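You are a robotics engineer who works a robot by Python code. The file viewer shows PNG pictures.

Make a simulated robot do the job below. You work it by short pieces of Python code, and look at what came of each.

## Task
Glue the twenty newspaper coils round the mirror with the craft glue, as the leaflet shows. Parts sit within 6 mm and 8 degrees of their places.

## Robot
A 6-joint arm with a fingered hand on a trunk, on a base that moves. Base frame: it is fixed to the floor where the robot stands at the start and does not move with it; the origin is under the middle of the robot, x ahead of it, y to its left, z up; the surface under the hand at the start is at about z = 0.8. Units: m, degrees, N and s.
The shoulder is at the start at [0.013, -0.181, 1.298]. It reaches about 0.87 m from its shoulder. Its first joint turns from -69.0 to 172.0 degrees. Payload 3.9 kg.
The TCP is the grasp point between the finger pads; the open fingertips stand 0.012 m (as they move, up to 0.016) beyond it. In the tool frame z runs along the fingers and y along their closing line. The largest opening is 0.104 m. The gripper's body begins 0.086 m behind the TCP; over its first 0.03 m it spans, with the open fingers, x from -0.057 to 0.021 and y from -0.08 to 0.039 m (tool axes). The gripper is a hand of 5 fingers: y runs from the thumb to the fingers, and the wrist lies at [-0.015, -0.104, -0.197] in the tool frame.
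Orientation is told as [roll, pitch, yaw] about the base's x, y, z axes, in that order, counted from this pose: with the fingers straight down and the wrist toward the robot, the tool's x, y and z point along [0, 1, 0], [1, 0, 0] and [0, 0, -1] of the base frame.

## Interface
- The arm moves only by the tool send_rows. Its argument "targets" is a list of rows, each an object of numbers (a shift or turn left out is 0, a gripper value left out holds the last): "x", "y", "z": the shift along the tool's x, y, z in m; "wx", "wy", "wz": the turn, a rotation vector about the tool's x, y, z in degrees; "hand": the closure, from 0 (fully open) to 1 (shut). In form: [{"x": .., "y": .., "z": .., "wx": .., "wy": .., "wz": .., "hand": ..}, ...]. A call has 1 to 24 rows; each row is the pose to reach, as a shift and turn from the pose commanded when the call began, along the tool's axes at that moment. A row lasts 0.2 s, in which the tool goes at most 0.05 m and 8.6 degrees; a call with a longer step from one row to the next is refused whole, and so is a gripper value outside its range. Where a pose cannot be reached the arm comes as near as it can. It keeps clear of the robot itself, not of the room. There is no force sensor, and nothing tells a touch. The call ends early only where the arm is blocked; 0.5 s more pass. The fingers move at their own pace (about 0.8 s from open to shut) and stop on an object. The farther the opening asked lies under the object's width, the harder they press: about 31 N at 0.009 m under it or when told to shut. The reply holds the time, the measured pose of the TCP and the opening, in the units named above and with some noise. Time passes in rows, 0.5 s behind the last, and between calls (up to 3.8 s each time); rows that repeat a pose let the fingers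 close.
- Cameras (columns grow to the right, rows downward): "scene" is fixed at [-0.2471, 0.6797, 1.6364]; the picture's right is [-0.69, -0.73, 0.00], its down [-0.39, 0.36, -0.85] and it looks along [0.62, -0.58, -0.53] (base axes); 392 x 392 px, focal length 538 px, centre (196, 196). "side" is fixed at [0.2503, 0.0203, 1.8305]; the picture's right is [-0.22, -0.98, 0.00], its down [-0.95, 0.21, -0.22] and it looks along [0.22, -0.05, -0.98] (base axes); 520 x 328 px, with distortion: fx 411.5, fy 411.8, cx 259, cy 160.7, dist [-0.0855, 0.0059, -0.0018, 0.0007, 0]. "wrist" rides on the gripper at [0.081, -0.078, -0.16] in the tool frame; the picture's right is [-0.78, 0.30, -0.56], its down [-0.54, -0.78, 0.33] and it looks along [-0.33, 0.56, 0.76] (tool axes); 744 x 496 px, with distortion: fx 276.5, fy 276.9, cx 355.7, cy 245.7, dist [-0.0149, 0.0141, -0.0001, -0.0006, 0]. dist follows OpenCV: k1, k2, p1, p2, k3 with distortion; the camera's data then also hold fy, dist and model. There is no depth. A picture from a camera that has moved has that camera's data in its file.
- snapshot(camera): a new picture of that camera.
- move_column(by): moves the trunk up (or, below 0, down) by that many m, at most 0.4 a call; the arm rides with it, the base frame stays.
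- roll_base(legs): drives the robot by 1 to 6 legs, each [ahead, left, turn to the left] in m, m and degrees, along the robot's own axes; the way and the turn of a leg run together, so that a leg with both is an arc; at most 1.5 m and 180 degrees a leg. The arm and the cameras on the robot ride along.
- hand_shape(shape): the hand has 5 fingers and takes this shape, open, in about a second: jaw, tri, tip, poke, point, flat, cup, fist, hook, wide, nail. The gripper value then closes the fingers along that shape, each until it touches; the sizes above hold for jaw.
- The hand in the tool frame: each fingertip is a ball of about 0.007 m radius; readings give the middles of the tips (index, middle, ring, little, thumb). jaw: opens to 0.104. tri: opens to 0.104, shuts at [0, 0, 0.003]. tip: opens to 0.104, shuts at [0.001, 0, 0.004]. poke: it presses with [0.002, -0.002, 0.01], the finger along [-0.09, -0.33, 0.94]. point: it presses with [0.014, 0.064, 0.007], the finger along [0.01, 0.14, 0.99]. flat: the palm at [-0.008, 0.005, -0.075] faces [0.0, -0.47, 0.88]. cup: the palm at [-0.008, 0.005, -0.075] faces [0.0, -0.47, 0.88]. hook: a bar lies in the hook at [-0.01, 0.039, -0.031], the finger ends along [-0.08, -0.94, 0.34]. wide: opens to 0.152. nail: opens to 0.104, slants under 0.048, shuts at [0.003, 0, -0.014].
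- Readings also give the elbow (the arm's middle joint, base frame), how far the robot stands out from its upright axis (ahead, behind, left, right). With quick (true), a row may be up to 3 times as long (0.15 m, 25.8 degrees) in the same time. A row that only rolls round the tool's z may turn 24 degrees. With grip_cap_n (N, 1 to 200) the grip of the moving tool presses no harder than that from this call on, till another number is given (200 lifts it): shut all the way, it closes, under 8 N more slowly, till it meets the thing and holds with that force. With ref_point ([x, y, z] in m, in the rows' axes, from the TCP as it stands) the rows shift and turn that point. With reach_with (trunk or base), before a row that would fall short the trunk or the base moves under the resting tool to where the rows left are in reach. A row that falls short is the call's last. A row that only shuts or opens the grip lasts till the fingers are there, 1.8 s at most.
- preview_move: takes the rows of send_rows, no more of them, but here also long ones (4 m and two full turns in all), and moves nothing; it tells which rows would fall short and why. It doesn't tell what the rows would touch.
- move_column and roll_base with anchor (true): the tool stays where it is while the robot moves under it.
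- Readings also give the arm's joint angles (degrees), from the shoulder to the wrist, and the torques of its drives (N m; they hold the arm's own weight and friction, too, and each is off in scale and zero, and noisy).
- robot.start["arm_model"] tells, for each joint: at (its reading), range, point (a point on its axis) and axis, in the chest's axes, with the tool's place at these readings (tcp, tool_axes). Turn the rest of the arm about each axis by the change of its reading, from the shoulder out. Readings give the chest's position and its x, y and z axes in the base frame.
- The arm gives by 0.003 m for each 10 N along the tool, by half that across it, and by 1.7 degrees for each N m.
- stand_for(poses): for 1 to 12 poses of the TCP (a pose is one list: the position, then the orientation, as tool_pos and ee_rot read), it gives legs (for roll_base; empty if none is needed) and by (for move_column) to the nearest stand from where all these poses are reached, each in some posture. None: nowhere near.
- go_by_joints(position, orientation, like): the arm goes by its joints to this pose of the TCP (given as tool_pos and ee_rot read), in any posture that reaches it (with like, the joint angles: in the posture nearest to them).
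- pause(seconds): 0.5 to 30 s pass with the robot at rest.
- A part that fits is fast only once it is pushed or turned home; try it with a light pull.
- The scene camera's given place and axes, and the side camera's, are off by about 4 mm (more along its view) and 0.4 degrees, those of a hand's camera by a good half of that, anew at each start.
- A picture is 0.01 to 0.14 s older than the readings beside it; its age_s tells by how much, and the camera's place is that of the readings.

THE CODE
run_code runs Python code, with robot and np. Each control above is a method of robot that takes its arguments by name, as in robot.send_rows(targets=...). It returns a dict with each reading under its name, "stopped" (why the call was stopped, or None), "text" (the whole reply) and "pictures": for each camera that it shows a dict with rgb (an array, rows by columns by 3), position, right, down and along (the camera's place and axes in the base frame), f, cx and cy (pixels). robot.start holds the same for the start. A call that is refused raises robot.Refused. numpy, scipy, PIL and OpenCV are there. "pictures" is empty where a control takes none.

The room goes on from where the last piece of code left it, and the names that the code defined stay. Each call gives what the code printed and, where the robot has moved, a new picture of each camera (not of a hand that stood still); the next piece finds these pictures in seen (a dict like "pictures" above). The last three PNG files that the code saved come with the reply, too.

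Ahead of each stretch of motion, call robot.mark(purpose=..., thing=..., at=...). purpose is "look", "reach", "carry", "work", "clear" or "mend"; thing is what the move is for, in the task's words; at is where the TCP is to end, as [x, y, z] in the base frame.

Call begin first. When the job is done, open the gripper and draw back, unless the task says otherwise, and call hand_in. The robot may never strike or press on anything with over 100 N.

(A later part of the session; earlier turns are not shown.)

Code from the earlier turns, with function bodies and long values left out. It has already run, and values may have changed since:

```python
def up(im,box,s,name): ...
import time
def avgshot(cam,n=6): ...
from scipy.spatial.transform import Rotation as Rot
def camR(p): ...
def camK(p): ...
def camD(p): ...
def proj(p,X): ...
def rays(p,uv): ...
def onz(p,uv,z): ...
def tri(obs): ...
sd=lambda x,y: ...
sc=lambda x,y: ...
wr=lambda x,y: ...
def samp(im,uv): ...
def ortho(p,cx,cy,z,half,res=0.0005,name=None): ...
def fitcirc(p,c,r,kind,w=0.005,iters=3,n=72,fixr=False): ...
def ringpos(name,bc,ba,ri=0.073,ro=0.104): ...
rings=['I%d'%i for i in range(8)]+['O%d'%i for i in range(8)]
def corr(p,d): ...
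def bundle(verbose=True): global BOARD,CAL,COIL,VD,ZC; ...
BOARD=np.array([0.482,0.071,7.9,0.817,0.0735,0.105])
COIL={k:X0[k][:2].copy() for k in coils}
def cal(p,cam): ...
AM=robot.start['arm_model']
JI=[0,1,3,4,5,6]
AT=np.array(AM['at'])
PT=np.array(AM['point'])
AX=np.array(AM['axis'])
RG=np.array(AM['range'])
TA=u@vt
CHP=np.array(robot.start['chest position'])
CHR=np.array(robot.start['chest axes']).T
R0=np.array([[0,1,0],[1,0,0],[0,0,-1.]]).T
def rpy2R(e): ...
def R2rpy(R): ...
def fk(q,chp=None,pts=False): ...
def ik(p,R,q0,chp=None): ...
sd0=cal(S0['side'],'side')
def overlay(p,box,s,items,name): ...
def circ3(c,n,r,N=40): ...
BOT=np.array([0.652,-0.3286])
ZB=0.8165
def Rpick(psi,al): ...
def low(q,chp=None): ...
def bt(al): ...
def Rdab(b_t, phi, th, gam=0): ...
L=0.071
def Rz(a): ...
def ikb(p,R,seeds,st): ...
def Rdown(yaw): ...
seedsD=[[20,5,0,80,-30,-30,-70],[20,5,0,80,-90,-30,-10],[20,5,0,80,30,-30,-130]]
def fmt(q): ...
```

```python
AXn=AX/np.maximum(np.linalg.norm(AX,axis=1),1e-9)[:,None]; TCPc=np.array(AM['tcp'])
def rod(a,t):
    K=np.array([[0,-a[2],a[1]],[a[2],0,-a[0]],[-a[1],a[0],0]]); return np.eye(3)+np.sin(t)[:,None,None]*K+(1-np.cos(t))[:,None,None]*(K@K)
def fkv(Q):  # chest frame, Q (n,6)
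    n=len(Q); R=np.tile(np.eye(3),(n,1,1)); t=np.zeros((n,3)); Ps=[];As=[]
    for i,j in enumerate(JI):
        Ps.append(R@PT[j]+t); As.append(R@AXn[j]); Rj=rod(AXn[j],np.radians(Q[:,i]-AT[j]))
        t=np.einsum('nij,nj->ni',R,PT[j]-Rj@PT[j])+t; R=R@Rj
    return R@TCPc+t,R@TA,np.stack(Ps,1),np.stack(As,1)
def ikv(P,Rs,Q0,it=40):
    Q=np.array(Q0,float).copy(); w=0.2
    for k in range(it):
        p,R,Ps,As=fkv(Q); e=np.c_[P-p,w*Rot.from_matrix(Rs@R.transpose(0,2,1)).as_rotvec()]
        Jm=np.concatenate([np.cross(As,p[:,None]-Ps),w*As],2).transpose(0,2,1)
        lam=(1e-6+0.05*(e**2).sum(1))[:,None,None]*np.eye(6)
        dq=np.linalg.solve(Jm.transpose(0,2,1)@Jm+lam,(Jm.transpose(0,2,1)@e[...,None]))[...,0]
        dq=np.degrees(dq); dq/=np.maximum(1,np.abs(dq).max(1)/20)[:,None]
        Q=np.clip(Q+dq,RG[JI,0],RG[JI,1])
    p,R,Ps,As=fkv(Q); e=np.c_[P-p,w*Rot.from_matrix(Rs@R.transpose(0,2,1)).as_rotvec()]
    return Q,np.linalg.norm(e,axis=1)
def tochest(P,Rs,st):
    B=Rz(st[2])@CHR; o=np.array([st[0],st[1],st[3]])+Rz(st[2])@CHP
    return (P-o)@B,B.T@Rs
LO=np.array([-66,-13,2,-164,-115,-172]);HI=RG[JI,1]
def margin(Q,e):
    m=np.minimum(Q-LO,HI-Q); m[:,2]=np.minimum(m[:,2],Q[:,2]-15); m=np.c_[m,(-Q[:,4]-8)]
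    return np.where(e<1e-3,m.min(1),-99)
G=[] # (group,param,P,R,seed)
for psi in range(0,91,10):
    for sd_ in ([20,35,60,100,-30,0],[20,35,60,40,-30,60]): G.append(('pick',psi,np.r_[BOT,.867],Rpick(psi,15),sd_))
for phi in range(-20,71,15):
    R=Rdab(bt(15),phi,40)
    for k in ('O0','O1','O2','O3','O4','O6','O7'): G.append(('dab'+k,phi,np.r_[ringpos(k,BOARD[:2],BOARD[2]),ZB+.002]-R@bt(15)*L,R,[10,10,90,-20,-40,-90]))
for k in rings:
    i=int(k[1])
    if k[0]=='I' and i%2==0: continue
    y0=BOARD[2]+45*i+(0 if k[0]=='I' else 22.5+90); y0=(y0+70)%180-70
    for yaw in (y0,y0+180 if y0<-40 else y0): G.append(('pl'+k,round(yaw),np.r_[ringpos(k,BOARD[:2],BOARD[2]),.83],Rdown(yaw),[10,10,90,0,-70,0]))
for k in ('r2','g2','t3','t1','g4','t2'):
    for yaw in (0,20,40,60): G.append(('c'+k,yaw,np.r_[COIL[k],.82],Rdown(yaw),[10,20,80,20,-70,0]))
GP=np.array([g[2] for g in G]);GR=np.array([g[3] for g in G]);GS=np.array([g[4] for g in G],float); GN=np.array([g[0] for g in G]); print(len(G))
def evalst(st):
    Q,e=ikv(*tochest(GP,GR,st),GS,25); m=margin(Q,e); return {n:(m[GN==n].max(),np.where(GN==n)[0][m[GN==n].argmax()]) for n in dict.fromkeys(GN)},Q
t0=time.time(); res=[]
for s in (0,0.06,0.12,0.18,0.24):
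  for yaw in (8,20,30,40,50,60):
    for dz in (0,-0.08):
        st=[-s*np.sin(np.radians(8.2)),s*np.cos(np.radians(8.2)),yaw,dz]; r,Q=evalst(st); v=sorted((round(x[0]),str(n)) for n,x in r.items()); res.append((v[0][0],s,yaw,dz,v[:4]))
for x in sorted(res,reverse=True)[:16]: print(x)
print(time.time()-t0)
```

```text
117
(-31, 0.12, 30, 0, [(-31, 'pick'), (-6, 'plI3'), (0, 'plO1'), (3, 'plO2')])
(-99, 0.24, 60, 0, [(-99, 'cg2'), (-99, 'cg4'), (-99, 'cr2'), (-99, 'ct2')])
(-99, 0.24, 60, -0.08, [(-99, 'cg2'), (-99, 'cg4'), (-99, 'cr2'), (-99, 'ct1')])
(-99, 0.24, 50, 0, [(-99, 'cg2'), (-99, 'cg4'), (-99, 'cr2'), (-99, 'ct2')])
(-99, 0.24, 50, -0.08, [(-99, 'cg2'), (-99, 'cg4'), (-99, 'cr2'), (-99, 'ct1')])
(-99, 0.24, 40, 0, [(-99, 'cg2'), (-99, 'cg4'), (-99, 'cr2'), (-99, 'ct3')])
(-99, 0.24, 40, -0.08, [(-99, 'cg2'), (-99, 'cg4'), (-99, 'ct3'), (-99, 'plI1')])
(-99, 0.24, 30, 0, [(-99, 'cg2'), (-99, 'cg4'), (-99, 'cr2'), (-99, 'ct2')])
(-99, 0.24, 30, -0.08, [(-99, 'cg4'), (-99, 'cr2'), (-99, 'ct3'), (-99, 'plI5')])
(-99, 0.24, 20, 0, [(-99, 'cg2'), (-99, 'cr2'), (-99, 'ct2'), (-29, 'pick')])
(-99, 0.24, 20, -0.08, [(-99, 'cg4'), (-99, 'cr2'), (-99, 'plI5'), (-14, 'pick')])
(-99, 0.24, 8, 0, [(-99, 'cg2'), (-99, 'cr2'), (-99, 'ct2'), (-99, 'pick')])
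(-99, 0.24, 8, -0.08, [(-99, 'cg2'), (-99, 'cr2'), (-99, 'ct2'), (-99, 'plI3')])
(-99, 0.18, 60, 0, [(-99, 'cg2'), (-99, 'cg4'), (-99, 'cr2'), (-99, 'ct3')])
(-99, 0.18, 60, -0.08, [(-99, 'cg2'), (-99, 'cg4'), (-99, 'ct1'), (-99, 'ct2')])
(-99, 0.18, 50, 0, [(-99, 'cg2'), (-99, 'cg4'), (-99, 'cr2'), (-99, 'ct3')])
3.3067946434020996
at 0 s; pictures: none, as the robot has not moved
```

```python
def build(tol=15):
    G=[]
    for psi in range(-10,91,10):
        for sd_ in ([20,35,60,130,-30,-20],[20,35,60,40,-30,60]): G.append(('pick',psi,np.r_[BOT,.867],Rpick(psi,15),sd_))
    for phi in range(-20,91,15):
        R=Rdab(bt(15),phi,40)
        for k in ('O0','O1','O2','O3','O4','O6','O7'): G.append(('dab'+k,phi,np.r_[ringpos(k,BOARD[:2],BOARD[2]),ZB+.002]-R@bt(15)*L,R,[10,10,90,-20,-40,-90]))
    for k in rings:
        i=int(k[1])
        if k[0]=='I' and i%2==0: continue
        y0=BOARD[2]+45*i+(0 if k[0]=='I' else 22.5+90); y0=(y0+70)%180-70
        for yy in ([y0,y0+180] if y0<-20 else [y0]):
            for d in (-tol,0,tol):
                yaw=yy+d; G.append(('pl'+k,round(yaw),np.r_[ringpos(k,BOARD[:2],BOARD[2]),.83],Rdown(yaw),[10,10,90,(yaw-30)*.5,-70,(30-yaw)*.8]))
    for k in ('r2','g2','t3','t1','g4','t2'):
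        for yaw in (-40,-20,0,20,40,60): G.append(('c'+k,yaw,np.r_[COIL[k],.82],Rdown(yaw),[10,30,80,30,-70,0]))
    return G
G=build(); GP=np.array([g[2] for g in G]);GR=np.array([g[3] for g in G]);GS=np.array([g[4] for g in G],float); GN=np.array([g[0] for g in G])
def evalst(st):
    Q,e=ikv(*tochest(GP,GR,st),GS,40); m=margin(Q,e); return {str(n):(m[GN==n].max(),np.where(GN==n)[0][m[GN==n].argmax()]) for n in dict.fromkeys(GN)},Q,e
def stand(s,f,yaw,dz): a=np.radians(8.2); return [-s*np.sin(a)+f*np.cos(a),s*np.cos(a)+f*np.sin(a),yaw,dz]
res=[]
for s in (0.04,0.08,0.12,0.16,0.2):
  for yaw in (8,16,24,32,40):
    for dz in (0,-0.05,-0.1):
        r,Q,e=evalst(stand(s,0,yaw,dz)); v=sorted((round(x[0]),n) for n,x in r.items()); res.append((sum(min(a,10) for a,_ in v),s,yaw,dz,v[:5]))
res.sort(reverse=True)
for x in res[:14]: print(x)
_,s,yaw,dz,_=res[0]; r,Q,e=evalst(stand(s,0,yaw,dz))
for n,(m,i) in r.items(): print(n,round(m),G[i][1],Q[i].round(0))
print([(G[i][1],Q[i].round(0).tolist(),round(e[i],3)) for i in np.where(GN=='pick')[0]])
```

```text
(229, 0.2, 16, -0.05, [(-8, 'plI3'), (-2, 'plO1'), (9, 'plO2'), (12, 'cr2'), (12, 'pick')])
(219, 0.16, 32, 0, [(-31, 'pick'), (11, 'plO1'), (12, 'ct3'), (13, 'plI3'), (15, 'dabO3')])
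(214, 0.2, 24, -0.05, [(-25, 'pick'), (2, 'plI3'), (7, 'plO1'), (14, 'dabO3'), (14, 'plO0')])
(209, 0.16, 24, 0, [(-26, 'pick'), (2, 'plO1'), (3, 'plI3'), (11, 'plO2'), (17, 'dabO3')])
(206, 0.2, 24, 0, [(-23, 'pick'), (-3, 'cr2'), (4, 'plI3'), (8, 'plO1'), (18, 'dabO3')])
(202, 0.12, 32, 0, [(-34, 'pick'), (3, 'ct3'), (4, 'plO1'), (9, 'plI3'), (12, 'plO2')])
(201, 0.16, 24, -0.05, [(-22, 'pick'), (-7, 'plI3'), (0, 'plO1'), (10, 'plO2'), (12, 'dabO4')])
(196, 0.12, 24, 0, [(-23, 'pick'), (-4, 'plO1'), (1, 'plI3'), (2, 'plO2'), (14, 'plI7')])
(181, 0.08, 24, 0, [(-25, 'pick'), (-8, 'plO1'), (-5, 'plO2'), (1, 'plI3'), (8, 'plI7')])
(163, 0.2, 32, 0, [(-47, 'ct3'), (-30, 'pick'), (15, 'cg4'), (16, 'plI5'), (17, 'dabO3')])
(131, 0.2, 16, -0.1, [(-99, 'plI3'), (-4, 'plO1'), (7, 'plO0'), (8, 'plO2'), (9, 'dabO4')])
(122, 0.16, 16, -0.05, [(-99, 'plI3'), (-8, 'plO1'), (-1, 'plO2'), (11, 'plI7'), (14, 'plO4')])
(118, 0.16, 16, 0, [(-99, 'plI3'), (-6, 'plO1'), (1, 'plO2'), (2, 'pick'), (11, 'plI7')])
(99, 0.16, 24, -0.1, [(-99, 'ct3'), (-10, 'plI3'), (-1, 'plO1'), (0, 'pick'), (5, 'dabO4')])
pick 12 30 [ 22.  52.  31. 152. -21. -26.]
dabO0 25 55 [  13.   12.   99.   50.  -61. -139.]
dabO1 22 70 [   8.    9.  107.   56.  -72. -147.]
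dabO2 22 70 [  -6.    9.  122.   55.  -71. -145.]
dabO3 17 85 [ -16.   39.  125.   86.  -60. -155.]
dabO4 18 70 [ -30.   64.  126.   99.  -26. -154.]
dabO6 34 25 [  -3.   23.  109.   26.  -42. -101.]
dabO7 32 40 [   9.   19.  100.   44.  -50. -125.]
plI1 25 68 [ 22.  12.  92.  40. -89. -46.]
plI3 -8 -22 [ -0. -21. 111. -40. -77.  29.]
plI5 32 68 [ -2.  42. 112.  65. -74. -37.]
plI7 18 -22 [ 14.   5.  96. -17. -80.  37.]
plO0 14 106 [  47.   12.   51.   45. -101.  -90.]
plO1 -2 1 [ 14. -15.  97. -24. -74.  13.]
plO2 9 46 [  4.  -4. 117.  14. -87. -27.]
plO3 21 76 [ -3.  22. 123.  51. -89. -40.]
plO4 19 106 [  3.  39. 109.  78. -96. -69.]
plO5 28 -14 [ -5.  19. 116.  -3. -80.  37.]
plO6 43 31 [  8.  32. 101.  39. -70.  -9.]
plO7 33 61 [ 28.  23.  79.  48. -82. -47.]
cr2 12 -20 [ 47.  37.  27.  22. -44.   5.]
cg2 44 -40 [ 17.  47.  59.  20. -56.  42.]
ct3 32 40 [  5.  67.  47. 106. -65. -75.]
ct1 41 40 [ 38.  29.  56.  47. -69. -43.]
cg4 25 -40 [-16.  30. 119.  -6. -85.  69.]
ct2 32 -20 [ 36.  35.  47.  18. -52.  16.]
[(-10, [17.0, 43.0, 60.0, 141.0, 43.0, -12.0], np.float64(0.0)), (-10, [18.0, 35.0, 39.0, -66.0, -35.0, 172.0], np.float64(0.082)), (0, [12.0, 47.0, 60.0, 145.0, 32.0, -11.0], np.float64(0.0)), (0, [59.0, 32.0, 2.0, 31.0, 46.0, 78.0], np.float64(0.243)), (10, [10.0, 50.0, 58.0, 144.0, 19.0, -9.0], np.float64(0.0)), (10, [10.0, 50.0, 58.0, 144.0, 19.0, -9.0], np.float64(0.0)), (20, [11.0, 51.0, 53.0, 132.0, 5.0, 2.0], np.float64(0.0)), (20, [11.0, 51.0, 53.0, 132.0, 5.0, 2.0], np.float64(0.0)), (30, [22.0, 52.0, 31.0, 152.0, -21.0, -26.0], np.float64(0.0)), (30, [22.0, 52.0, 31.0, 152.0, -21.0, -26.0], np.float64(0.0)), (40, [19.0, 54.0, 36.0, 144.0, -28.0, -17.0], np.float64(0.031)), (40, [28.0, 52.0, 23.0, 142.0, -37.0, -22.0], np.float64(0.035)), (50, [21.0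, 54.0, 34.0, 138.0, -39.0, -14.0], np.float64(0.061)), (50, [37.0, 52.0, 13.0, 132.0, -50.0, -22.0], np.float64(0.062)), (60, [24.0, 54.0, 31.0, 133.0, -49.0, -12.0], np.float64(0.085)), (60, [45.0, 52.0, 4.0, 122.0, -59.0, -23.0], np.float64(0.081)), (70, [27.0, 54.0, 29.0, 128.0, -57.0, -12.0], np.float64(0.106)), (70, [44.0, 53.0, 8.0, 119.0, -65.0, -21.0], np.float64(0.105)), (80, [30.0, 55.0, 27.0, 123.0, -64.0, -13.0], np.float64(0.124)), (80, [25.0, 57.0, 35.0, 126.0, -57.0, -11.0], np.float64(0.116)), (90, [33.0, 55.0, 26.0, 118.0, -69.0, -15.0], np.float64(0.139)), (90, [25.0, 58.0, 36.0, 122.0, -61.0, -12.0], np.float64(0.132))]
at 0 s; pictures: none, as the robot has not moved
```

```python
def build():
    G=[]
    for al in (15,20):
      for psi in range(15,61,5): G.append(('pick%d'%al,psi,np.r_[BOT,.868],Rpick(psi,al),[20,45,50,130,-25,-20]))
    for phi in range(10,91,15):
        R=Rdab(bt(15),phi,40)
        for k in ('O0','O1','O2','O3','O4','O6','O7'): G.append(('dab'+k,phi,np.r_[ringpos(k,BOARD[:2],BOARD[2]),ZB+.002]-R@bt(15)*L,R,[10,10,90,20,-40,-120]))
    for k in rings:
        i=int(k[1])
        if k[0]=='I' and i%2==0: continue
        tol=33 if k[0]=='I' else 12
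        y0=BOARD[2]+45*i+(0 if k[0]=='I' else 22.5+90); y0=(y0+70)%180-70
        for yy in ([y0,y0+180] if y0<-20 else [y0]):
            for d in (-tol,0,tol):
                yaw=yy+d; G.append(('pl'+k,round(yaw),np.r_[ringpos(k,BOARD[:2],BOARD[2]),.83],Rdown(yaw),[10,10,90,(yaw-30)*.5,-70,(30-yaw)*.8]))
    for k in ('r2','g2','t3','t1','g4','t2'):
        for yaw in (-20,0,20,40): G.append(('c'+k,yaw,np.r_[COIL[k],.82],Rdown(yaw),[10,30,80,30,-70,0]))
    return G
G=build(); GP=np.array([g[2] for g in G]);GR=np.array([g[3] for g in G]);GS=np.array([g[4] for g in G],float); GN=np.array([g[0] for g in G])
res=[]
for s in (0.14,0.17,0.2,0.23):
 for f in (0,0.025):
  for yaw in (8,14,20,26):
    for dz in (0,-0.04,-0.08):
        r,Q,e=evalst(stand(s,f,yaw,dz)); v=sorted((round(x[0]),n) for n,x in r.items()); res.append((sum(min(a,14) for a,_ in v),s,f,yaw,dz,v[:5]))
res.sort(reverse=True)
for x in res[:14]: print(x)
_,s,f,yaw,dz,_=res[0]; r,Q,e=evalst(stand(s,f,yaw,dz))
for n,(m,i) in r.items(): print(n,round(m),G[i][1],Q[i].round(0))
print([(G[i][1],Q[i].round(0).tolist(),round(float(e[i]),3)) for i in np.where(GN=='pick15')[0]])
ps=[list(map(float,np.r_[G[r[n][1]][2],R2rpy(G[r[n][1]][3])])) for n in ('pick15','plO1','plI3','plO2','plO0','dabO2','dabO1','dabO3','cr2','ct3')]
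print(robot.stand_for(poses=ps)['text'])
```

```text
(333, 0.17, 0, 20, -0.04, [(-3, 'plO1'), (1, 'pick15'), (6, 'plO2'), (7, 'plI3'), (14, 'plO0')])
(328, 0.14, 0, 20, -0.04, [(-7, 'plO1'), (-1, 'plO2'), (5, 'plI3'), (9, 'pick15'), (14, 'ct3')])
(326, 0.2, 0.025, 14, -0.04, [(-7, 'plO1'), (2, 'plI3'), (4, 'plO2'), (8, 'pick15'), (11, 'plO0')])
(325, 0.2, 0, 20, -0.04, [(-18, 'pick15'), (2, 'plO1'), (9, 'plI3'), (11, 'pick20'), (13, 'plO0')])
(320, 0.17, 0, 14, -0.04, [(-9, 'plO1'), (-2, 'plO2'), (1, 'plI3'), (9, 'plO4'), (13, 'dabO1')])
(319, 0.2, 0, 14, -0.08, [(-7, 'plI3'), (-6, 'plO1'), (4, 'plO2'), (9, 'plO0'), (11, 'plO4')])
(312, 0.17, 0.025, 14, 0, [(-9, 'plO1'), (-2, 'plO2'), (1, 'pick15'), (5, 'plI3'), (11, 'dabO2')])
(311, 0.2, 0.025, 20, -0.04, [(-23, 'pick15'), (0, 'plO1'), (7, 'pick20'), (10, 'plI3'), (11, 'plO0')])
(310, 0.2, 0.025, 20, 0, [(-25, 'pick15'), (1, 'pick20'), (1, 'plO1'), (12, 'plO2'), (13, 'plI3')])
(303, 0.2, 0.025, 14, -0.08, [(-9, 'plI3'), (-8, 'plO1'), (2, 'plO2'), (5, 'plO0'), (8, 'dabO4')])
(298, 0.14, 0, 20, 0, [(-24, 'pick15'), (-6, 'plO1'), (1, 'plO2'), (9, 'plI3'), (11, 'pick20')])
(292, 0.2, 0, 26, 0, [(-27, 'pick15'), (-21, 'pick20'), (9, 'plO1'), (11, 'ct3'), (12, 'cr2')])
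(289, 0.17, 0, 26, 0, [(-27, 'pick15'), (-25, 'pick20'), (5, 'plO1'), (14, 'plO2'), (17, 'dabO3')])
(287, 0.14, 0.025, 20, 0, [(-28, 'pick15'), (-8, 'plO1'), (-2, 'plO2'), (9, 'pick20'), (9, 'plI3')])
pick15 1 40 [ 26.  54.  16. 151. -39. -31.]
pick20 15 40 [ 13.  57.  36. 149. -25. -20.]
dabO0 25 55 [  10.   12.  100.   47.  -57. -136.]
dabO1 21 70 [   5.    8.  108.   53.  -68. -146.]
dabO2 20 85 [  -4.   16.  119.   67.  -75. -152.]
dabO3 17 85 [ -19.   36.  127.   81.  -58. -153.]
dabO4 15 70 [ -34.   60.  128.   87.  -23. -146.]
dabO6 31 25 [ -6.  22. 110.  19. -39. -95.]
dabO7 34 55 [   7.   27.   99.   63.  -52. -138.]
plI1 23 53 [ 15.  10.  99.  29. -82. -29.]
plI3 7 110 [  13.   16.  104.   57. -108.  -70.]
plI5 35 86 [ -1.  42. 109.  72. -80. -52.]
plI7 23 -4 [  9.  10. 101.  -5. -76.  25.]
plO0 14 109 [  44.   13.   55.   47. -101.  -89.]
plO1 -3 -2 [ 12. -16.  96. -29. -73.  21.]
plO2 6 43 [  1.  -7. 117.   8. -84. -23.]
plO3 23 88 [ -3.  22. 121.  54. -92. -48.]
plO4 22 109 [ -1.  40. 112.  77. -93. -68.]
plO5 26 -14 [ -8.  17. 118.  -7. -79.  41.]
plO6 43 43 [  4.  36. 101.  47. -67. -17.]
plO7 35 64 [ 24.  25.  82.  50. -80. -45.]
cr2 32 -20 [ 30.  41.  47.  24. -50.  18.]
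cg2 37 -20 [ -1.  57.  69.  40. -45.  32.]
ct3 30 40 [-23.  78.  58. 134. -49. -78.]
ct1 45 40 [ 30.  32.  65.  48. -67. -36.]
cg4 22 0 [-42.  61. 122.   6. -48.  72.]
ct2 43 -20 [ 25.  38.  58.  19. -54.  26.]
[(15, [-0.0, 54.0, 64.0, 140.0, 21.0, 3.0], 0.0), (20, [-0.0, 54.0, 63.0, 132.0, 15.0, 10.0], 0.0), (25, [5.0, 57.0, 42.0, 164.0, -11.0, -47.0], 0.098), (30, [7.0, 56.0, 39.0, 164.0, -17.0, -41.0], 0.062), (35, [12.0, 56.0, 35.0, 164.0, -24.0, -33.0], 0.011), (40, [26.0, 54.0, 16.0, 151.0, -39.0, -31.0], 0.0), (45, [21.0, 54.0, 24.0, 150.0, -41.0, -24.0], 0.03), (50, [23.0, 54.0, 22.0, 145.0, -47.0, -22.0], 0.047), (55, [37.0, 53.0, 4.0, 134.0, -58.0, -26.0], 0.062), (60, [31.0, 54.0, 13.0, 135.0, -58.0, -22.0], 0.07)]
legs: None
by: None
at 0 s; pictures: scene, wrist, side
```

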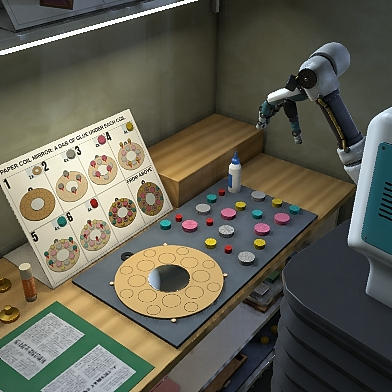

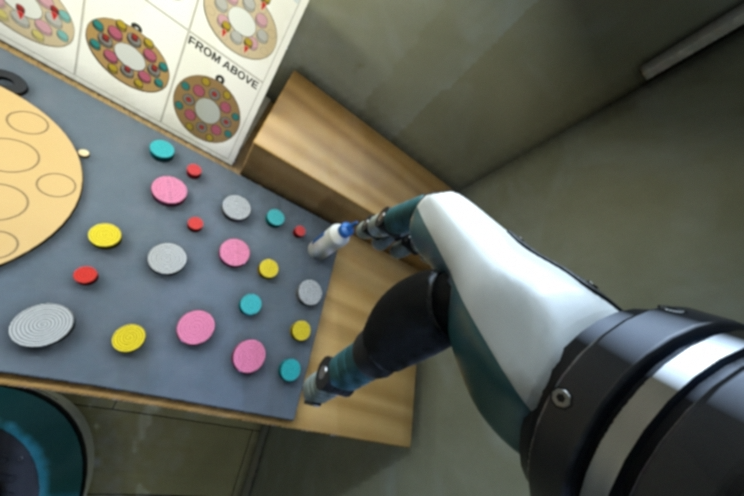

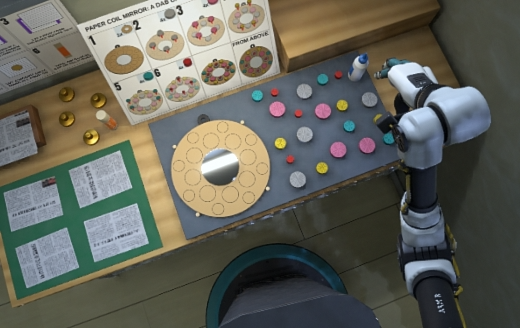

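```python
CMDp=np.array([0.4846,-0.295,1.066]); CMDR=R0.copy()
def rel(p,R,p0=None,R0_=None):
    p0=CMDp if p0 is None else p0; R0_=CMDR if R0_ is None else R0_
    d=R0_.T@(np.array(p)-p0); w=np.degrees(Rot.from_matrix(R0_.T@R).as_rotvec())
    return dict(x=float(d[0]),y=float(d[1]),z=float(d[2]),wx=float(w[0]),wy=float(w[1]),wz=float(w[2]))
def emu(p,R,st):
    B=Rz(st[2]); return B.T@(p-np.array([st[0],st[1],st[3]])),B.T@R
def prevq(q,n=10,q0=None):
    q0=AT[JI] if q0 is None else q0
    Q=q0+(q-q0)*np.linspace(0,1,n+1)[1:,None]; p,R,_,_=fkv(Q)
    return robot.preview_move(targets=[rel(CHR@a+CHP+[0,-.003,0],CHR@b) for a,b in zip(p,R)])
for n in ('plO1','plI3','plO2','plO0','dabO2','dabO1','dabO3','pick15','pick20','cr2','ct3'):
    i=r[n][1]; o=prevq(Q[i]); print('##',n,Q[i].round(0),o['text'])
```

```text
## plO1 [ 12. -16.  96. -29. -73.  21.] would fall short: row 9, 10 (row 9: the arm would meet the robot's body; short by 0.021 m and 1.0 degrees; no clear posture reaches the last pose from here; it does with the base 0.0 m ahead and 0.1 to the left; it does with the tool turned by [14.0, 6.0, 0.0] degrees about the base axes; with reach_with the robot looks for a place from which the rows are in reach)
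fingertips at the last pose, as now bent (base frame): [[0.557, -0.195, 0.868], [0.551, -0.211, 0.867], [0.545, -0.226, 0.871], [0.537, -0.24, 0.89], [0.447, -0.156, 0.869]]
## plI3 [  13.   16.  104.   57. -108.  -70.] every row is in reach
fingertips at the last pose, as now bent (base frame): [[0.396, -0.145, 0.868], [0.413, -0.144, 0.867], [0.43, -0.144, 0.871], [0.445, -0.146, 0.89], [0.403, -0.262, 0.869]]
## plO2 [  1.  -7. 117.   8. -84. -23.] would fall short: row 9, 10 (row 9: the arm would meet the robot's body; short by 0.006 m and 0.0 degrees; another posture of the arm reaches the last pose; with reach_with the robot looks for a place from which the rows are in reach)
fingertips at the last pose, as now bent (base frame): [[0.474, -0.134, 0.868], [0.482, -0.149, 0.867], [0.488, -0.165, 0.871], [0.492, -0.179, 0.89], [0.369, -0.184, 0.869]]
## plO0 [  44.   13.   55.   47. -101.  -89.] every row is in reach
fingertips at the last pose, as now bent (base frame): [[0.54, -0.187, 0.868], [0.557, -0.186, 0.867], [0.574, -0.186, 0.871], [0.589, -0.189, 0.89], [0.543, -0.304, 0.869]]
## dabO2 [  -4.   16.  119.   67.  -75. -152.] every row is in reach
fingertips at the last pose, as now bent (base frame): [[0.415, -0.078, 0.885], [0.416, -0.068, 0.899], [0.414, -0.062, 0.915], [0.399, -0.064, 0.934], [0.475, -0.164, 0.936]]
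## dabO1 [   5.    8.  108.   53.  -68. -146.] every row is in reach
fingertips at the last pose, as now bent (base frame): [[0.515, -0.095, 0.885], [0.518, -0.086, 0.899], [0.518, -0.079, 0.915], [0.503, -0.078, 0.934], [0.55, -0.194, 0.936]]
## dabO3 [ -19.   36.  127.   81.  -58. -153.] every row is in reach
fingertips at the last pose, as now bent (base frame): [[0.348, -0.121, 0.885], [0.349, -0.112, 0.899], [0.347, -0.105, 0.915], [0.332, -0.108, 0.934], [0.408, -0.208, 0.936]]
## pick15 [ 26.  54.  16. 151. -39. -31.] every row is in reach
fingertips at the last pose, as now bent (base frame): [[0.489, -0.752, 0.914], [0.486, -0.754, 0.897], [0.479, -0.757, 0.882], [0.457, -0.763, 0.872], [0.447, -0.643, 0.908]]
## pick20 [ 13.  57.  36. 149. -25. -20.] every row is in reach
fingertips at the last pose, as now bent (base frame): [[0.49, -0.752, 0.913], [0.485, -0.755, 0.897], [0.476, -0.758, 0.882], [0.454, -0.764, 0.875], [0.447, -0.643, 0.908]]
## cr2 [ 30.  41.  47.  24. -50.  18.] every row is in reach
fingertips at the last pose, as now bent (base frame): [[0.536, -0.691, 0.858], [0.526, -0.705, 0.857], [0.515, -0.718, 0.861], [0.504, -0.728, 0.88], [0.442, -0.621, 0.859]]
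## ct3 [-23.  78.  58. 134. -49. -78.] every row is in reach
fingertips at the last pose, as now bent (base frame): [[0.325, -0.641, 0.858], [0.332, -0.657, 0.857], [0.338, -0.673, 0.861], [0.341, -0.688, 0.88], [0.217, -0.687, 0.859]]
at 0 s; pictures: scene, wrist, side
```

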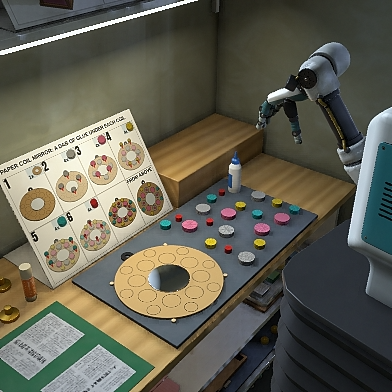

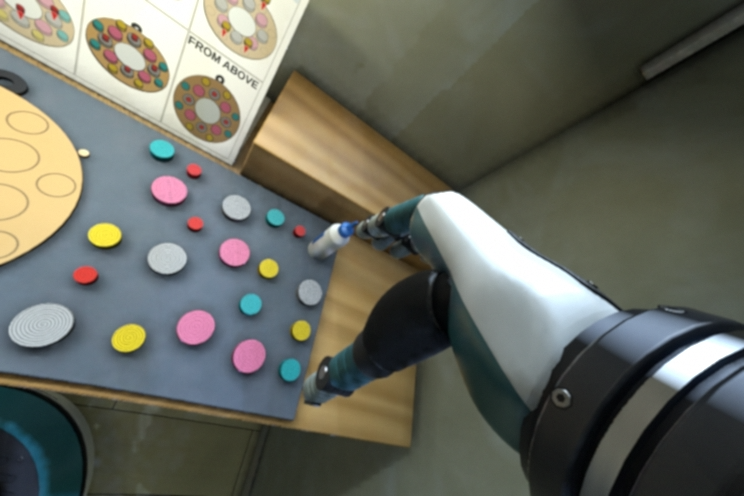

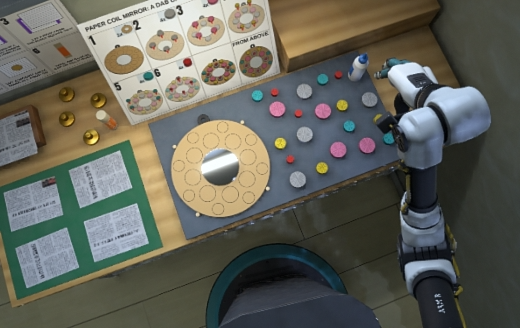

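```python
LO=np.array([-66,-3,2,-164,-115,-172])
TS=np.array([0.575,0.258])
def build():
    G=[]
    for psi in range(60,111,10): G.append(('tpick',psi,np.r_[TS,.863],Rpick(psi,18),[20,25,70,100,-45,-10]))
    for phi in range(10,111,10):
        R=Rdab(bt(18),phi,38)
        for k in rings: G.append(('dab'+k,phi,np.r_[ringpos(k,BOARD[:2],BOARD[2]),ZB+.002]-R@bt(18)*L,R,[0,20,100,40,-50,-130]))
    for k in rings:
        i=int(k[1])
        if k[0]=='I' and i%2==0: continue
        tol=30 if k[0]=='I' else 12
        y0=BOARD[2]+45*i+(0 if k[0]=='I' else 22.5+90); y0=(y0+70)%180-70
        for yy in ([y0,y0+180] if y0<-20 else [y0]):
            for d in (-tol,0,tol):
                yaw=yy+d; G.append(('pl'+k,round(yaw),np.r_[ringpos(k,BOARD[:2],BOARD[2]),.83],Rdown(yaw),[10,10,90,(yaw-30)*.5,-70,(30-yaw)*.8]))
    for k in ('r2','g2','t3','t1','g4','t2','y2','p4','y4'):
        for yaw in (-60,-40,-20,0,20,40): G.append(('c'+k,yaw,np.r_[COIL[k],.82],Rdown(yaw),[0,50,70,50,-55,0]))
    return G
G=build(); GP=np.array([g[2] for g in G]);GR=np.array([g[3] for g in G]);GS=np.array([g[4] for g in G],float); GN=np.array([g[0] for g in G])
res=[]
for s in (0.18,0.22,0.26,0.30):
 for f in (0,):
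  for yaw in (14,20,26,32,38):
    for dz in (0.04,0,-0.04):
        r,Q,e=evalst(stand(s,f,yaw,dz)); v=sorted((round(x[0]),n) for n,x in r.items()); res.append((sum(min(a,14) for a,_ in v),s,f,yaw,dz,v[:5]))
res.sort(reverse=True)
for x in res[:12]: print(x)
_,s,f,yaw,dz,_=res[0]; r,Q,e=evalst(stand(s,f,yaw,dz))
for n,(m,i) in r.items(): print(n,round(m),G[i][1],Q[i].round(0))
ortho(sd0,0.50,0.2,0.805,(0.25,0.25),0.0005,'a.png');
```

```text
(508, 0.18, 0, 32, 0.04, [(3, 'plO1'), (9, 'dabI4'), (11, 'dabO3'), (11, 'dabO6'), (13, 'ct3')])
(484, 0.18, 0, 20, 0, [(-10, 'plO1'), (-1, 'plO2'), (9, 'plI3'), (11, 'cr2'), (13, 'plI7')])
(482, 0.18, 0, 20, -0.04, [(-11, 'plO1'), (-2, 'plO2'), (5, 'plI3'), (14, 'plI7'), (14, 'plO0')])
(413, 0.18, 0, 14, -0.04, [(-20, 'plI3'), (-18, 'plO1'), (-9, 'plO2'), (6, 'plI7'), (10, 'plI1')])
(405, 0.22, 0, 26, 0, [(-99, 'cr2'), (3, 'plO1'), (12, 'dabI4'), (13, 'dabO6'), (14, 'dabO5')])
(395, 0.18, 0, 38, 0.04, [(-50, 'cp4'), (-46, 'ct3'), (10, 'dabI3'), (10, 'plO1'), (11, 'dabO3')])
(394, 0.18, 0, 32, 0, [(-99, 'cp4'), (3, 'plO1'), (6, 'ct3'), (11, 'dabI4'), (12, 'cy2')])
(389, 0.18, 0, 26, 0, [(-99, 'cp4'), (-4, 'plO1'), (7, 'plO2'), (10, 'dabO4'), (13, 'dabI5')])
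(388, 0.22, 0, 20, -0.04, [(-99, 'cr2'), (-5, 'plO1'), (8, 'plI3'), (9, 'plO2'), (13, 'plO0')])
(387, 0.22, 0, 32, 0.04, [(-99, 'cr2'), (8, 'dabI3'), (8, 'dabO6'), (9, 'dabO3'), (9, 'dabO7')])
(386, 0.22, 0, 20, 0, [(-99, 'cr2'), (-4, 'plO1'), (8, 'plO2'), (11, 'dabO4'), (11, 'plI3')])
(379, 0.18, 0, 26, -0.04, [(-99, 'cp4'), (-5, 'plO1'), (2, 'ct3'), (7, 'plO2'), (12, 'dabO3')])
tpick 28 110 [ 23.  25.  50. 106. -54. -19.]
dabI0 15 50 [ -12.   32.   99.   65.  -23. -138.]
dabI1 23 60 [ -11.   29.  102.   71.  -31. -149.]
dabI2 22 60 [ -19.   23.  110.   61.  -30. -144.]
dabI3 16 60 [ -29.   27.  117.   62.  -24. -144.]
dabI4 9 10 [-28.   6. 102. -64. -23. -23.]
dabI5 15 10 [-29.  19.  99. -62. -23. -12.]
dabI6 14 10 [-23.  24.  93. -54. -22. -15.]
dabI7 13 10 [-12.  19.  87. -45. -21. -29.]
dabO0 20 50 [  -5.   25.   95.   57.  -28. -137.]
dabO1 23 60 [ -10.   20.  104.   59.  -35. -145.]
dabO2 19 60 [ -23.   16.  115.   54.  -32. -144.]
dabO3 11 60 [ -38.   28.  121.   63.  -19. -146.]
dabO4 16 10 [-35.  15. 103. -70. -24.  -7.]
dabO5 15 10 [-32.  29.  96. -65. -23.   2.]
dabO6 11 10 [-18.  28.  87. -51. -19. -14.]
dabO7 14 50 [ -10.   39.   93.   83.  -22. -149.]
plI1 33 83 [  9.  30.  87.  60. -73. -56.]
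plI3 28 113 [ -1.  32.  99.  68. -87. -75.]
plI5 40 83 [-24.  57. 104.  83. -48. -55.]
plI7 28 -7 [ -7.  25.  96.  -3. -62.  49.]
plO0 25 109 [ 32.  26.  54.  59. -90. -92.]
plO1 3 -2 [  2.   0.  93. -22. -65.  38.]
plO2 14 43 [-13.  11. 113.  15. -62.  -7.]
plO3 29 88 [-21.  39. 115.  62. -61. -47.]
plO4 39 109 [-22.  55. 105.  88. -64. -77.]
plO5 34 -14 [-27.  32. 110.  -7. -62.  69.]
plO6 36 19 [-18.  42.  98.  24. -44.  28.]
plO7 42 64 [  8.  39.  79.  64. -61. -46.]
cr2 14 -20 [ 22.  48.  29.  40. -32.  13.]
cg2 38 -60 [ -6.  52.  53.  20. -50.  84.]
ct3 13 -60 [-53.  69.  79.  21. -40. 125.]
ct1 42 40 [ 14.  44.  59.  65. -50. -39.]
cg4 29 -60 [-29.  32. 109.  -8. -86. 108.]
ct2 29 -40 [ 15.  43.  44.  11. -45.  59.]
cy2 36 -60 [-30.  60.  69.  24. -48. 102.]
cp4 14 -60 [-52.  68.  89.  18. -51. 129.]
cy4 28 -60 [-38.  48. 105.   4. -77. 118.]
at 0 s; pictures: a.png
```

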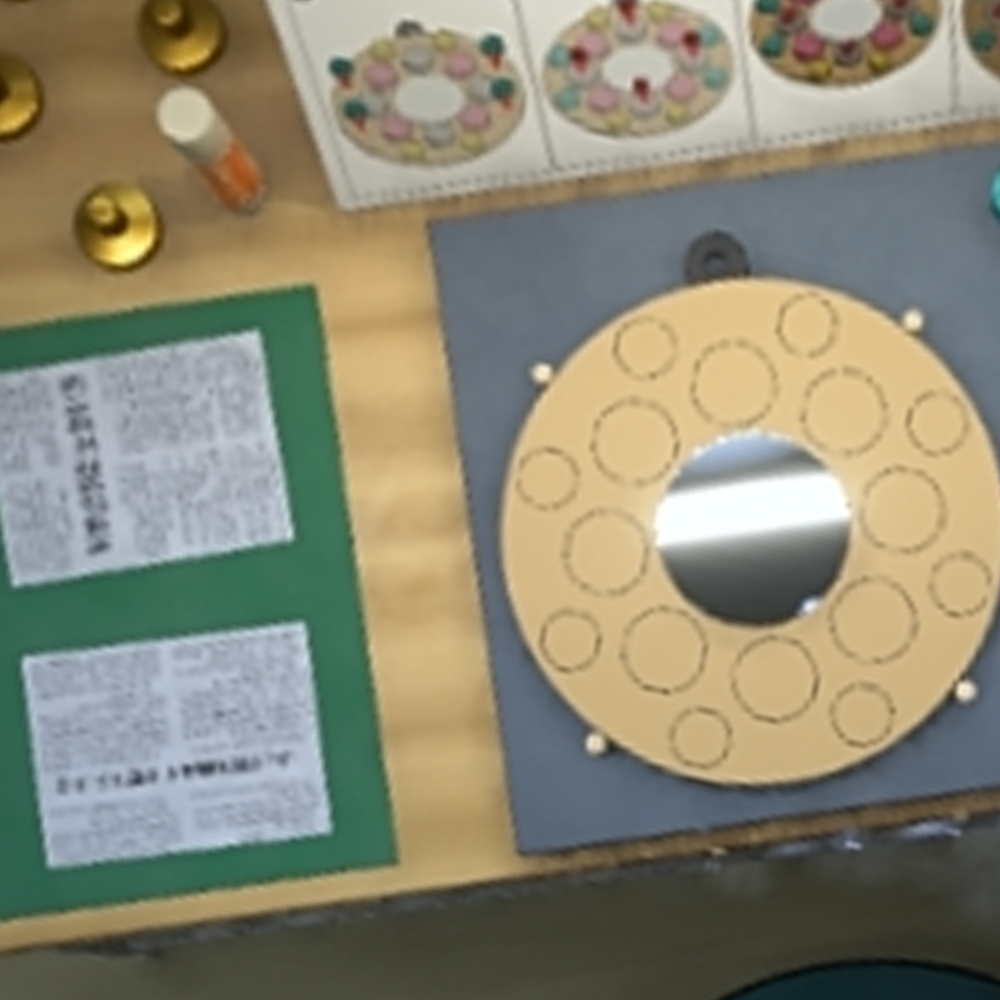

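```python
SE=[[0,30,90,0,-60,0],[0,50,70,60,-50,-30],[-20,60,70,110,-45,-70],[20,40,45,20,-45,30],[0,20,100,-40,-40,-60],[0,20,100,50,-50,-130],[-20,50,80,10,-50,90]]
def ikm(P,Rs,st):
    Pc,Rc=tochest(np.array(P),np.array(Rs),st); best=None
    for s_ in SE:
        Q,e=ikv(Pc,Rc,np.tile(s_,(len(Pc),1)),30); m=margin(Q,e)
        if best is None: best=[Q,m]
        else: b=m>best[1]; best[0][b]=Q[b]; best[1][b]=m[b]
    return best
for st in [stand(.2,0,26,0),stand(.2,0,30,0),stand(.24,0,22,-.02)]:
    print('STAND',np.round(st,3))
    Q,m=ikm(GP,GR,st)
    for n in dict.fromkeys(GN):
        ii=np.where(GN==n)[0]
        if n[0]=='d' and n[3:] not in ('O0','O2','O3','O4','O5','O6','O7'): continue
        print(' ',n,' '.join('%d:%d'%(G[i][1],m[i]) for i in ii), Q[ii[m[ii].argmax()]].round(0))
```

```text
STAND [-0.029  0.198 26.     0.   ]
  tpick 60:-6 70:6 80:14 90:21 100:24 110:25 [ 24.  22.  58.  97. -57.  -9.]
  dabO0 10:5 20:8 30:13 40:19 50:26 60:21 70:9 80:-73 90:-86 100:0 110:9 [  -0.   23.   99.   56.  -37. -136.]
  dabO2 10:-13 20:-11 30:-6 40:1 50:10 60:19 70:21 80:11 90:2 100:-82 110:-94 [ -18.   25.  119.   68.  -44. -151.]
  dabO3 10:-7 20:-4 30:2 40:12 50:17 60:16 70:15 80:-52 90:-64 100:-76 110:2 [ -35.   21.  127.   42.  -26. -129.]
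  dabO4 10:14 20:7 30:2 40:0 50:2 60:-29 70:-41 80:5 90:16 100:18 110:16 [-29.  66. 100. 138. -58. 153.]
  dabO5 10:14 20:4 30:0 40:2 50:-25 60:-38 70:1 80:12 90:17 100:17 110:18 [ -6.  57.  76. 124. -90. 154.]
  dabO6 10:15 20:9 30:6 40:4 50:8 60:-50 70:0 80:4 90:7 100:12 110:9 [-13.  25.  96. -23. -23. -48.]
  dabO7 10:17 20:16 30:17 40:18 50:22 60:10 70:-66 80:-99 90:1 100:9 110:8 [  -5.   38.   96.   77.  -31. -144.]
  plI1 23:16 53:25 83:29 [ 15.  26.  88.  57. -82. -57.]
  plI3 -67:-8 -37:-7 -7:0 113:18 143:-99 173:-99 [  5.  29. 102.  67. -97. -74.]
  plI5 23:25 53:29 83:38 [-16.  57. 106.  83. -58. -54.]
  plI7 -67:12 -37:16 -7:25 113:14 143:1 173:1 [ -1.  22. 100.  -0. -68.  40.]
  plO0 -71:2 -59:2 -47:3 109:18 121:14 133:-99 [ 38.  22.  54.  55. -96. -92.]
  plO1 -26:-5 -14:-3 -2:0 [  6.  -4.  97. -21. -70.  29.]
  plO2 19:0 31:6 43:11 [ -8.   9. 117.  17. -72. -12.]
  plO3 64:20 76:22 88:25 [-15.  39. 118.  64. -70. -47.]
  plO4 -71:4 -59:5 -47:7 109:36 121:27 133:15 [-14.  54. 107.  88. -74. -75.]
  plO5 -26:29 -14:29 -2:29 [-17.  27. 113.  -8. -76.  66.]
  plO6 19:42 31:41 43:41 [-10.  42. 102.  30. -52.  19.]
  plO7 64:38 76:37 88:29 [ 16.  36.  79.  61. -70. -47.]
  cr2 -60:-99 -40:10 -20:11 0:-99 20:-99 40:-99 [ 34.  46.  27.  34. -37.   7.]
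  cg2 -60:37 -40:34 -20:24 0:28 20:-99 40:-99 [  6.  51.  53.  17. -56.  74.]
  ct3 -60:-99 -40:-99 -20:-99 0:-99 20:10 40:10 [ -0.  67.  26. 120. -66. -93.]
  ct1 -60:24 -40:27 -20:31 0:36 20:41 40:43 [ 23.  40.  59.  60. -58. -41.]
  cg4 -60:24 -40:28 -20:19 0:-99 20:-99 40:-99 [-34.  43. 116.  -3. -75.  94.]
  ct2 -60:16 -40:29 -20:32 0:26 20:-99 40:-99 [ 20.  45.  48.  28. -44.  25.]
  cy2 -60:45 -40:26 -20:9 0:10 20:26 40:-99 [-21.  61.  71.  26. -53.  92.]
  cp4 -60:-99 -40:-99 -20:-99 0:-99 20:-99 40:9 [-38.  80.  58. 155. -41. -90.]
  cy4 -60:32 -40:15 -20:-99 0:-99 20:-99 40:-99 [-34.  53. 109.   8. -80. 113.]
STAND [-0.029  0.198 30.     0.   ]
  tpick 60:-2 70:2 80:10 90:19 100:29 110:30 [ 19.  27.  62. 102. -54.  -8.]
  dabO0 10:9 20:12 30:17 40:20 50:23 60:24 70:9 80:-70 90:-82 100:0 110:8 [  -4.   35.   99.   76.  -36. -148.]
  dabO2 10:-9 20:-7 30:-2 40:5 50:14 60:22 70:23 80:11 90:1 100:-77 110:-89 [ -23.   31.  120.   70.  -36. -148.]
  dabO3 10:-2 20:0 30:5 40:13 50:11 60:8 70:5 80:1 90:6 100:7 110:8 [ -37.   12.  125.   17.  -21. -109.]
  dabO4 10:18 20:10 30:6 40:8 50:11 60:15 70:-35 80:-47 90:-60 100:10 110:22 [-30.  69.  95. 141. -66. 147.]
  dabO5 10:18 20:10 30:9 40:12 50:16 60:6 70:-46 80:-60 90:8 100:19 110:23 [-15.  63.  77. 134. -84. 149.]
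  dabO6 10:15 20:4 30:-4 40:-4 50:-31 60:-44 70:11 80:11 90:12 100:15 110:13 [-19.  31.  95. -34. -23. -29.]
  dabO7 10:18 20:14 30:12 40:12 50:14 60:7 70:-62 80:-76 90:3 100:9 110:10 [ -4.  20.  89. -24. -27. -52.]
  plI1 23:22 53:32 83:35 [ 10.  33.  91.  62. -77. -53.]
  plI3 -67:-4 -37:-2 -7:4 113:26 143:1 173:-99 [ -1.  37. 104.  73. -89. -71.]
  plI5 23:25 53:15 83:34 [-28.  69. 108.  93. -42. -54.]
  plI7 -67:16 -37:22 -7:32 113:18 143:0 173:-99 [ -6.  29. 102.   2. -67.  47.]
  plO0 -71:6 -59:6 -47:7 109:19 121:13 133:10 [ 32.  28.  61.  61. -95. -88.]
  plO1 -26:-1 -14:1 -2:4 [  3.   1. 100. -19. -72.  34.]
  plO2 19:5 31:11 43:17 [-12.  15. 119.  18. -69.  -5.]
  plO3 64:18 76:20 88:23 [-23.  49. 120.  68. -59. -42.]
  plO4 -71:8 -59:10 -47:12 109:35 121:38 133:26 [-17.  60. 106.  94. -75. -85.]
  plO5 -26:29 -14:28 -2:28 [-24.  34. 115.  -5. -75.  76.]
  plO6 19:37 31:32 43:31 [-20.  50. 103.  29. -45.  31.]
  plO7 64:45 76:42 88:33 [  9.  43.  83.  67. -64. -43.]
  cr2 -60:-99 -40:19 -20:21 0:-99 20:-99 40:-99 [ 20.  51.  36.  40. -38.  15.]
  cg2 -60:42 -40:30 -20:17 0:21 20:-99 40:-99 [ -6.  57.  57.  24. -54.  81.]
  ct3 -60:-99 -40:-99 -20:-99 0:-99 20:-47 40:4 [ -5.  68.  20. 129. -67. -97.]
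  ct1 -60:28 -40:32 -20:37 0:42 20:40 40:46 [ 15.  46.  63.  66. -54. -37.]
  cg4 -60:25 -40:21 -20:-99 0:-99 20:-99 40:-99 [-32.  42. 115.   0. -90. 111.]
  ct2 -60:24 -40:34 -20:33 0:31 20:-99 40:-99 [ 15.  46.  50.  15. -51.  56.]
  cy2 -60:28 -40:14 -20:-2 0:6 20:24 40:-99 [-38.  70.  74.  32. -46. 105.]
  cp4 -60:-99 -40:-99 -20:-99 0:-99 20:-99 40:-52 [-49.  69.  50.  -8.  45.  67.]
  cy4 -60:15 -40:-99 -20:-99 0:-99 20:-99 40:-99 [-50.  68. 112.  15. -73. 133.]
STAND [-0.034  0.238 22.    -0.02 ]
  tpick 60:3 70:10 80:17 90:22 100:25 110:25 [ 27.  23.  57.  96. -62.  -8.]
  dabO0 10:6 20:10 30:16 40:22 50:29 60:19 70:7 80:-79 90:-91 100:1 110:9 [   2.   26.   99.   61.  -41. -139.]
  dabO2 10:-12 20:-7 30:0 40:7 50:17 60:22 70:20 80:10 90:1 100:-87 110:-99 [ -19.   24.  122.   59.  -42. -141.]
  dabO3 10:-3 20:2 30:11 40:16 50:15 60:11 70:5 80:-55 90:-68 100:1 110:3 [ -34.   19.  128.   29.  -26. -115.]
  dabO4 10:16 20:8 30:1 40:4 50:8 60:-31 70:-44 80:1 90:14 100:17 110:16 [-24.  68.  96. 139. -65. 154.]
  dabO5 10:13 20:1 30:0 40:4 50:-30 60:-44 70:5 80:16 90:14 100:15 110:15 [-23.  69.  88. 147. -54. 156.]
  dabO6 10:16 20:11 30:8 40:7 50:6 60:-57 70:-71 80:2 90:7 100:13 110:1 [-11.  28.  98. -10. -24. -60.]
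  dabO7 10:19 20:20 30:20 40:22 50:23 60:7 70:-73 80:-99 90:3 100:13 110:-99 [  -0.   40.   94.   83.  -36. -148.]
  plI1 23:19 53:28 83:28 [ 19.  27.  86.  59. -87. -60.]
  plI3 -67:-6 -37:-4 -7:4 113:14 143:-99 173:-99 [   9.   31.  100.   70. -101.  -76.]
  plI5 23:26 53:30 83:41 [-10.  58. 103.  87. -64. -59.]
  plI7 -67:13 -37:18 -7:28 113:9 143:3 173:-99 [  2.  25.  99.   5. -69.  35.]
  plO0 -71:2 -59:2 -47:3 109:15 121:14 133:-99 [ 44.  22.  49.  53. -99. -96.]
  plO1 -26:-3 -14:-1 -2:1 [  8.  -2. 100. -17. -73.  24.]
  plO2 19:5 31:11 43:17 [ -6.  14. 118.  23. -75. -13.]
  plO3 64:20 76:22 88:26 [-13.  45. 117.  71. -71. -49.]
  plO4 -71:8 -59:10 -47:12 109:35 121:21 133:9 [ -9.  56. 104.  91. -80. -79.]
  plO5 -26:30 -14:29 -2:29 [-15.  32. 113.  -2. -76.  64.]
  plO6 19:44 31:44 43:46 [ -2.  50.  94.  62. -55. -22.]
  plO7 64:38 76:32 88:25 [ 22.  35.  75.  62. -75. -52.]
  cr2 -60:-99 -40:-99 -20:-99 0:-99 20:-99 40:-99 [ 41.  38.  25.  -1. -50.  58.]
  cg2 -60:22 -40:29 -20:25 0:-99 20:-99 40:-99 [ 15.  52.  44.  30. -44.  38.]
  ct3 -60:29 -40:10 -20:-4 0:12 20:23 40:-99 [-36.  72.  76.  33. -45. 100.]
  ct1 -60:23 -40:27 -20:31 0:36 20:40 40:33 [ 24.  37.  62.  44. -55. -18.]
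  cg4 -60:25 -40:28 -20:-99 0:-99 20:-99 40:-99 [-35.  53. 116.   4. -71.  96.]
  ct2 -60:-99 -40:12 -20:15 0:-99 20:-99 40:-99 [ 38.  42.  30.  28. -41.   8.]
  cy2 -60:46 -40:30 -20:19 0:27 20:-99 40:-99 [ -6.  58.  62.  25. -54.  76.]
  cp4 -60:22 -40:-99 -20:-99 0:-99 20:9 40:34 [-15.  73.  50. 128. -54. -81.]
  cy4 -60:33 -40:-99 -20:-99 0:-99 20:-99 40:-99 [-33.  59. 108.  14. -77. 111.]
at 0 s; pictures: none, as the robot has not moved
```

```python
def smin(Q):
    p,R,Ps,As=fkv(Q); Jm=np.concatenate([np.cross(As,p[:,None]-Ps),0.2*As],2).transpose(0,2,1)
    return np.linalg.svd(Jm,compute_uv=False)[:,-1]*np.sign(np.linalg.det(Jm))
print(smin(AT[JI][None]))
SG=np.sign(smin(AT[JI][None]))[0]
def score(Q,e):
    m=np.minimum(Q-LO,HI-Q).min(1); s=smin(Q)*SG*1000
    return np.where((e<1e-3)&(Q[:,4]<0),np.minimum(m*3,s),-99)
def ikm(P,Rs,st,SE=SE):
    Pc,Rc=tochest(np.array(P),np.array(Rs),st); n=len(Pc); k=len(SE)
    Q,e=ikv(np.tile(Pc,(k,1)),np.tile(Rc,(k,1,1)),np.repeat(np.array(SE,float),n,0),30); m=score(Q,e).reshape(k,n); b=m.argmax(0)
    return Q.reshape(k,n,6)[b,np.arange(n)],m.max(0)
keep=np.array([not(n.startswith('dab') and n[3:] not in ('O0','O2','O3','O4','O5','O6','O7')) for n in GN])
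GP2,GR2,GN2=GP[keep],GR[keep],GN[keep]; G2=[g for g,k in zip(G,keep) if k]
res=[]
for s in (0.12,0.16,0.2,0.24):
  for yaw in (8,14,20):
    for dz in (0.04,0,-0.04):
        Q,m=ikm(GP2,GR2,stand(s,0,yaw,dz),SE[:4]+SE[5:6]); v=sorted((round(m[GN2==n].max()),str(n)) for n in dict.fromkeys(GN2) if n not in('plO1','plO2','cr2'))
        res.append((sum(min(a,25) for a,_ in v),s,yaw,dz,v[:6]))
res.sort(reverse=True)
for x in res[:10]: print(x)
_,s,yaw,dz,_=res[0]; Q,m=ikm(GP2,GR2,stand(s,0,yaw,dz))
for n in dict.fromkeys(GN2):
    ii=np.where(GN2==n)[0]; print(' ',n,' '.join('%d:%d'%(G2[i][1],m[i]) for i in ii), Q[ii[m[ii].argmax()]].round(0))
```

```text
[-0.0571]
(650, 0.2, 20, 0, [(30, 'plI3'), (34, 'plO0'), (40, 'ct2'), (48, 'tpick'), (50, 'plI7'), (51, 'ct3')])
(650, 0.16, 20, 0, [(25, 'plI3'), (31, 'dabO2'), (36, 'plI7'), (40, 'plO0'), (40, 'tpick'), (43, 'plI1')])
(648, 0.24, 20, -0.04, [(23, 'ct3'), (27, 'cp4'), (30, 'plI3'), (32, 'cy4'), (33, 'ct2'), (37, 'dabO5')])
(639, 0.12, 20, 0, [(17, 'dabO2'), (22, 'plI3'), (26, 'plI1'), (27, 'plO3'), (30, 'plO0'), (31, 'tpick')])
(638, 0.2, 20, -0.04, [(20, 'cp4'), (20, 'plI3'), (23, 'ct3'), (40, 'plO0'), (44, 'dabO3'), (47, 'cy4')])
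(635, 0.16, 20, -0.04, [(12, 'plI3'), (23, 'cp4'), (25, 'ct3'), (31, 'plI7'), (39, 'dabO4'), (42, 'plO0')])
(626, 0.2, 14, -0.04, [(1, 'plI3'), (28, 'plI7'), (33, 'plO0'), (35, 'plO4'), (39, 'plI1'), (39, 'tpick')])
(606, 0.16, 20, 0.04, [(-19, 'plO0'), (27, 'dabO2'), (33, 'dabO0'), (37, 'tpick'), (39, 'plI3'), (41, 'ct2')])
(605, 0.12, 20, -0.04, [(2, 'ct3'), (6, 'plI3'), (22, 'plI7'), (28, 'plI1'), (31, 'plO0'), (31, 'plO3')])
(604, 0.12, 20, 0.04, [(0, 'plO0'), (9, 'dabO2'), (21, 'plI3'), (24, 'dabO3'), (25, 'plI1'), (25, 'plO3')])
  tpick 60:-11 70:8 80:28 90:43 100:48 110:38 [ 22.  15.  66.  86. -48.  -1.]
  dabO0 10:-3 20:5 30:20 40:37 50:55 60:51 70:21 80:-99 90:-99 100:8 110:31 [   6.   15.   95.   55.  -44. -144.]
  dabO2 10:-60 20:-52 30:-34 40:-11 50:12 60:37 70:50 80:28 90:8 100:-99 110:-99 [ -12.   16.  116.   66.  -55. -155.]
  dabO3 10:-45 20:-29 30:-5 40:23 50:54 60:51 70:42 80:11 90:-99 100:-99 110:-99 [ -28.   15.  126.   47.  -36. -139.]
  dabO4 10:16 20:34 30:60 40:51 50:32 60:16 70:-99 80:8 90:15 100:20 110:25 [ -32.   17.  122.   17.  -21. -104.]
  dabO5 10:38 20:51 30:50 40:32 50:14 60:-99 70:5 80:13 90:20 100:28 110:39 [-24.  23. 110.  -1. -19. -77.]
  dabO6 10:49 20:58 30:50 40:38 50:36 60:7 70:-99 80:-99 90:12 100:33 110:13 [ -9.  22. 100.  13. -24. -92.]
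  dabO7 10:30 20:43 30:59 40:53 50:52 60:29 70:-99 80:-99 90:6 100:32 110:-99 [   3.   17.   94.   33.  -31. -118.]
  plI1 23:24 53:50 83:60 [ 22.  17.  82.  50. -87. -62.]
  plI3 -67:-41 -37:-39 -7:-21 113:30 143:-99 173:-99 [  12.   19.   97.   58. -105.  -80.]
  plI5 23:75 53:70 83:74 [-16.  30. 116.  22. -60.  11.]
  plI7 -67:16 -37:27 -7:50 113:35 143:-99 173:-99 [  6.  14.  95.  -4. -68.  30.]
  plO0 -71:-10 -59:-10 -47:-8 109:34 121:-99 133:-99 [ 47.  15.  42.  47. -95. -98.]
  plO1 -26:-33 -14:-28 -2:-21 [ 10. -10.  93. -24. -67.  23.]
  plO2 19:-19 31:-4 43:10 [ -2.   1. 113.  14. -76. -22.]
  plO3 64:69 76:71 88:74 [ -6.  27. 115.  58. -84. -54.]
  plO4 -71:-5 -59:-3 -47:0 109:73 121:41 133:11 [ -2.  40. 104.  77. -90. -77.]
  plO5 -26:60 -14:75 -2:80 [-15.  28. 112.   6. -64.  37.]
  plO6 19:88 31:84 43:82 [  1.  31.  98.  27. -60.   6.]
  plO7 64:79 76:67 88:52 [ 24.  26.  73.  53. -75. -53.]
  cr2 -60:-99 -40:-99 -20:-99 0:-99 20:-99 40:-99 [ 42.  32.  24.  -7. -50.  62.]
  cg2 -60:50 -40:53 -20:42 0:24 20:-99 40:-99 [ 13.  47.  52.  22. -47.  45.]
  ct3 -60:50 -40:35 -20:20 0:14 20:33 40:-99 [-24.  61.  79.  23. -55.  93.]
  ct1 -60:51 -40:60 -20:72 0:83 20:69 40:47 [ 24.  26.  65.  16. -54.  12.]
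  cg4 -60:74 -40:72 -20:60 0:43 20:24 40:15 [-14.  24. 108. -14. -90.  87.]
  ct2 -60:-99 -40:38 -20:40 0:14 20:-99 40:-99 [ 33.  37.  38.  21. -43.  17.]
  cy2 -60:63 -40:55 -20:40 0:34 20:21 40:-99 [ -2.  51.  66.  17. -59.  77.]
  cp4 -60:53 -40:36 -20:16 0:9 20:19 40:35 [-24.  58.  89.  17. -64.  98.]
  cy4 -60:67 -40:57 -20:37 0:7 20:-99 40:8 [-19.  39. 105.  -1. -84.  94.]
at 0 s; pictures: none, as the robot has not moved
```

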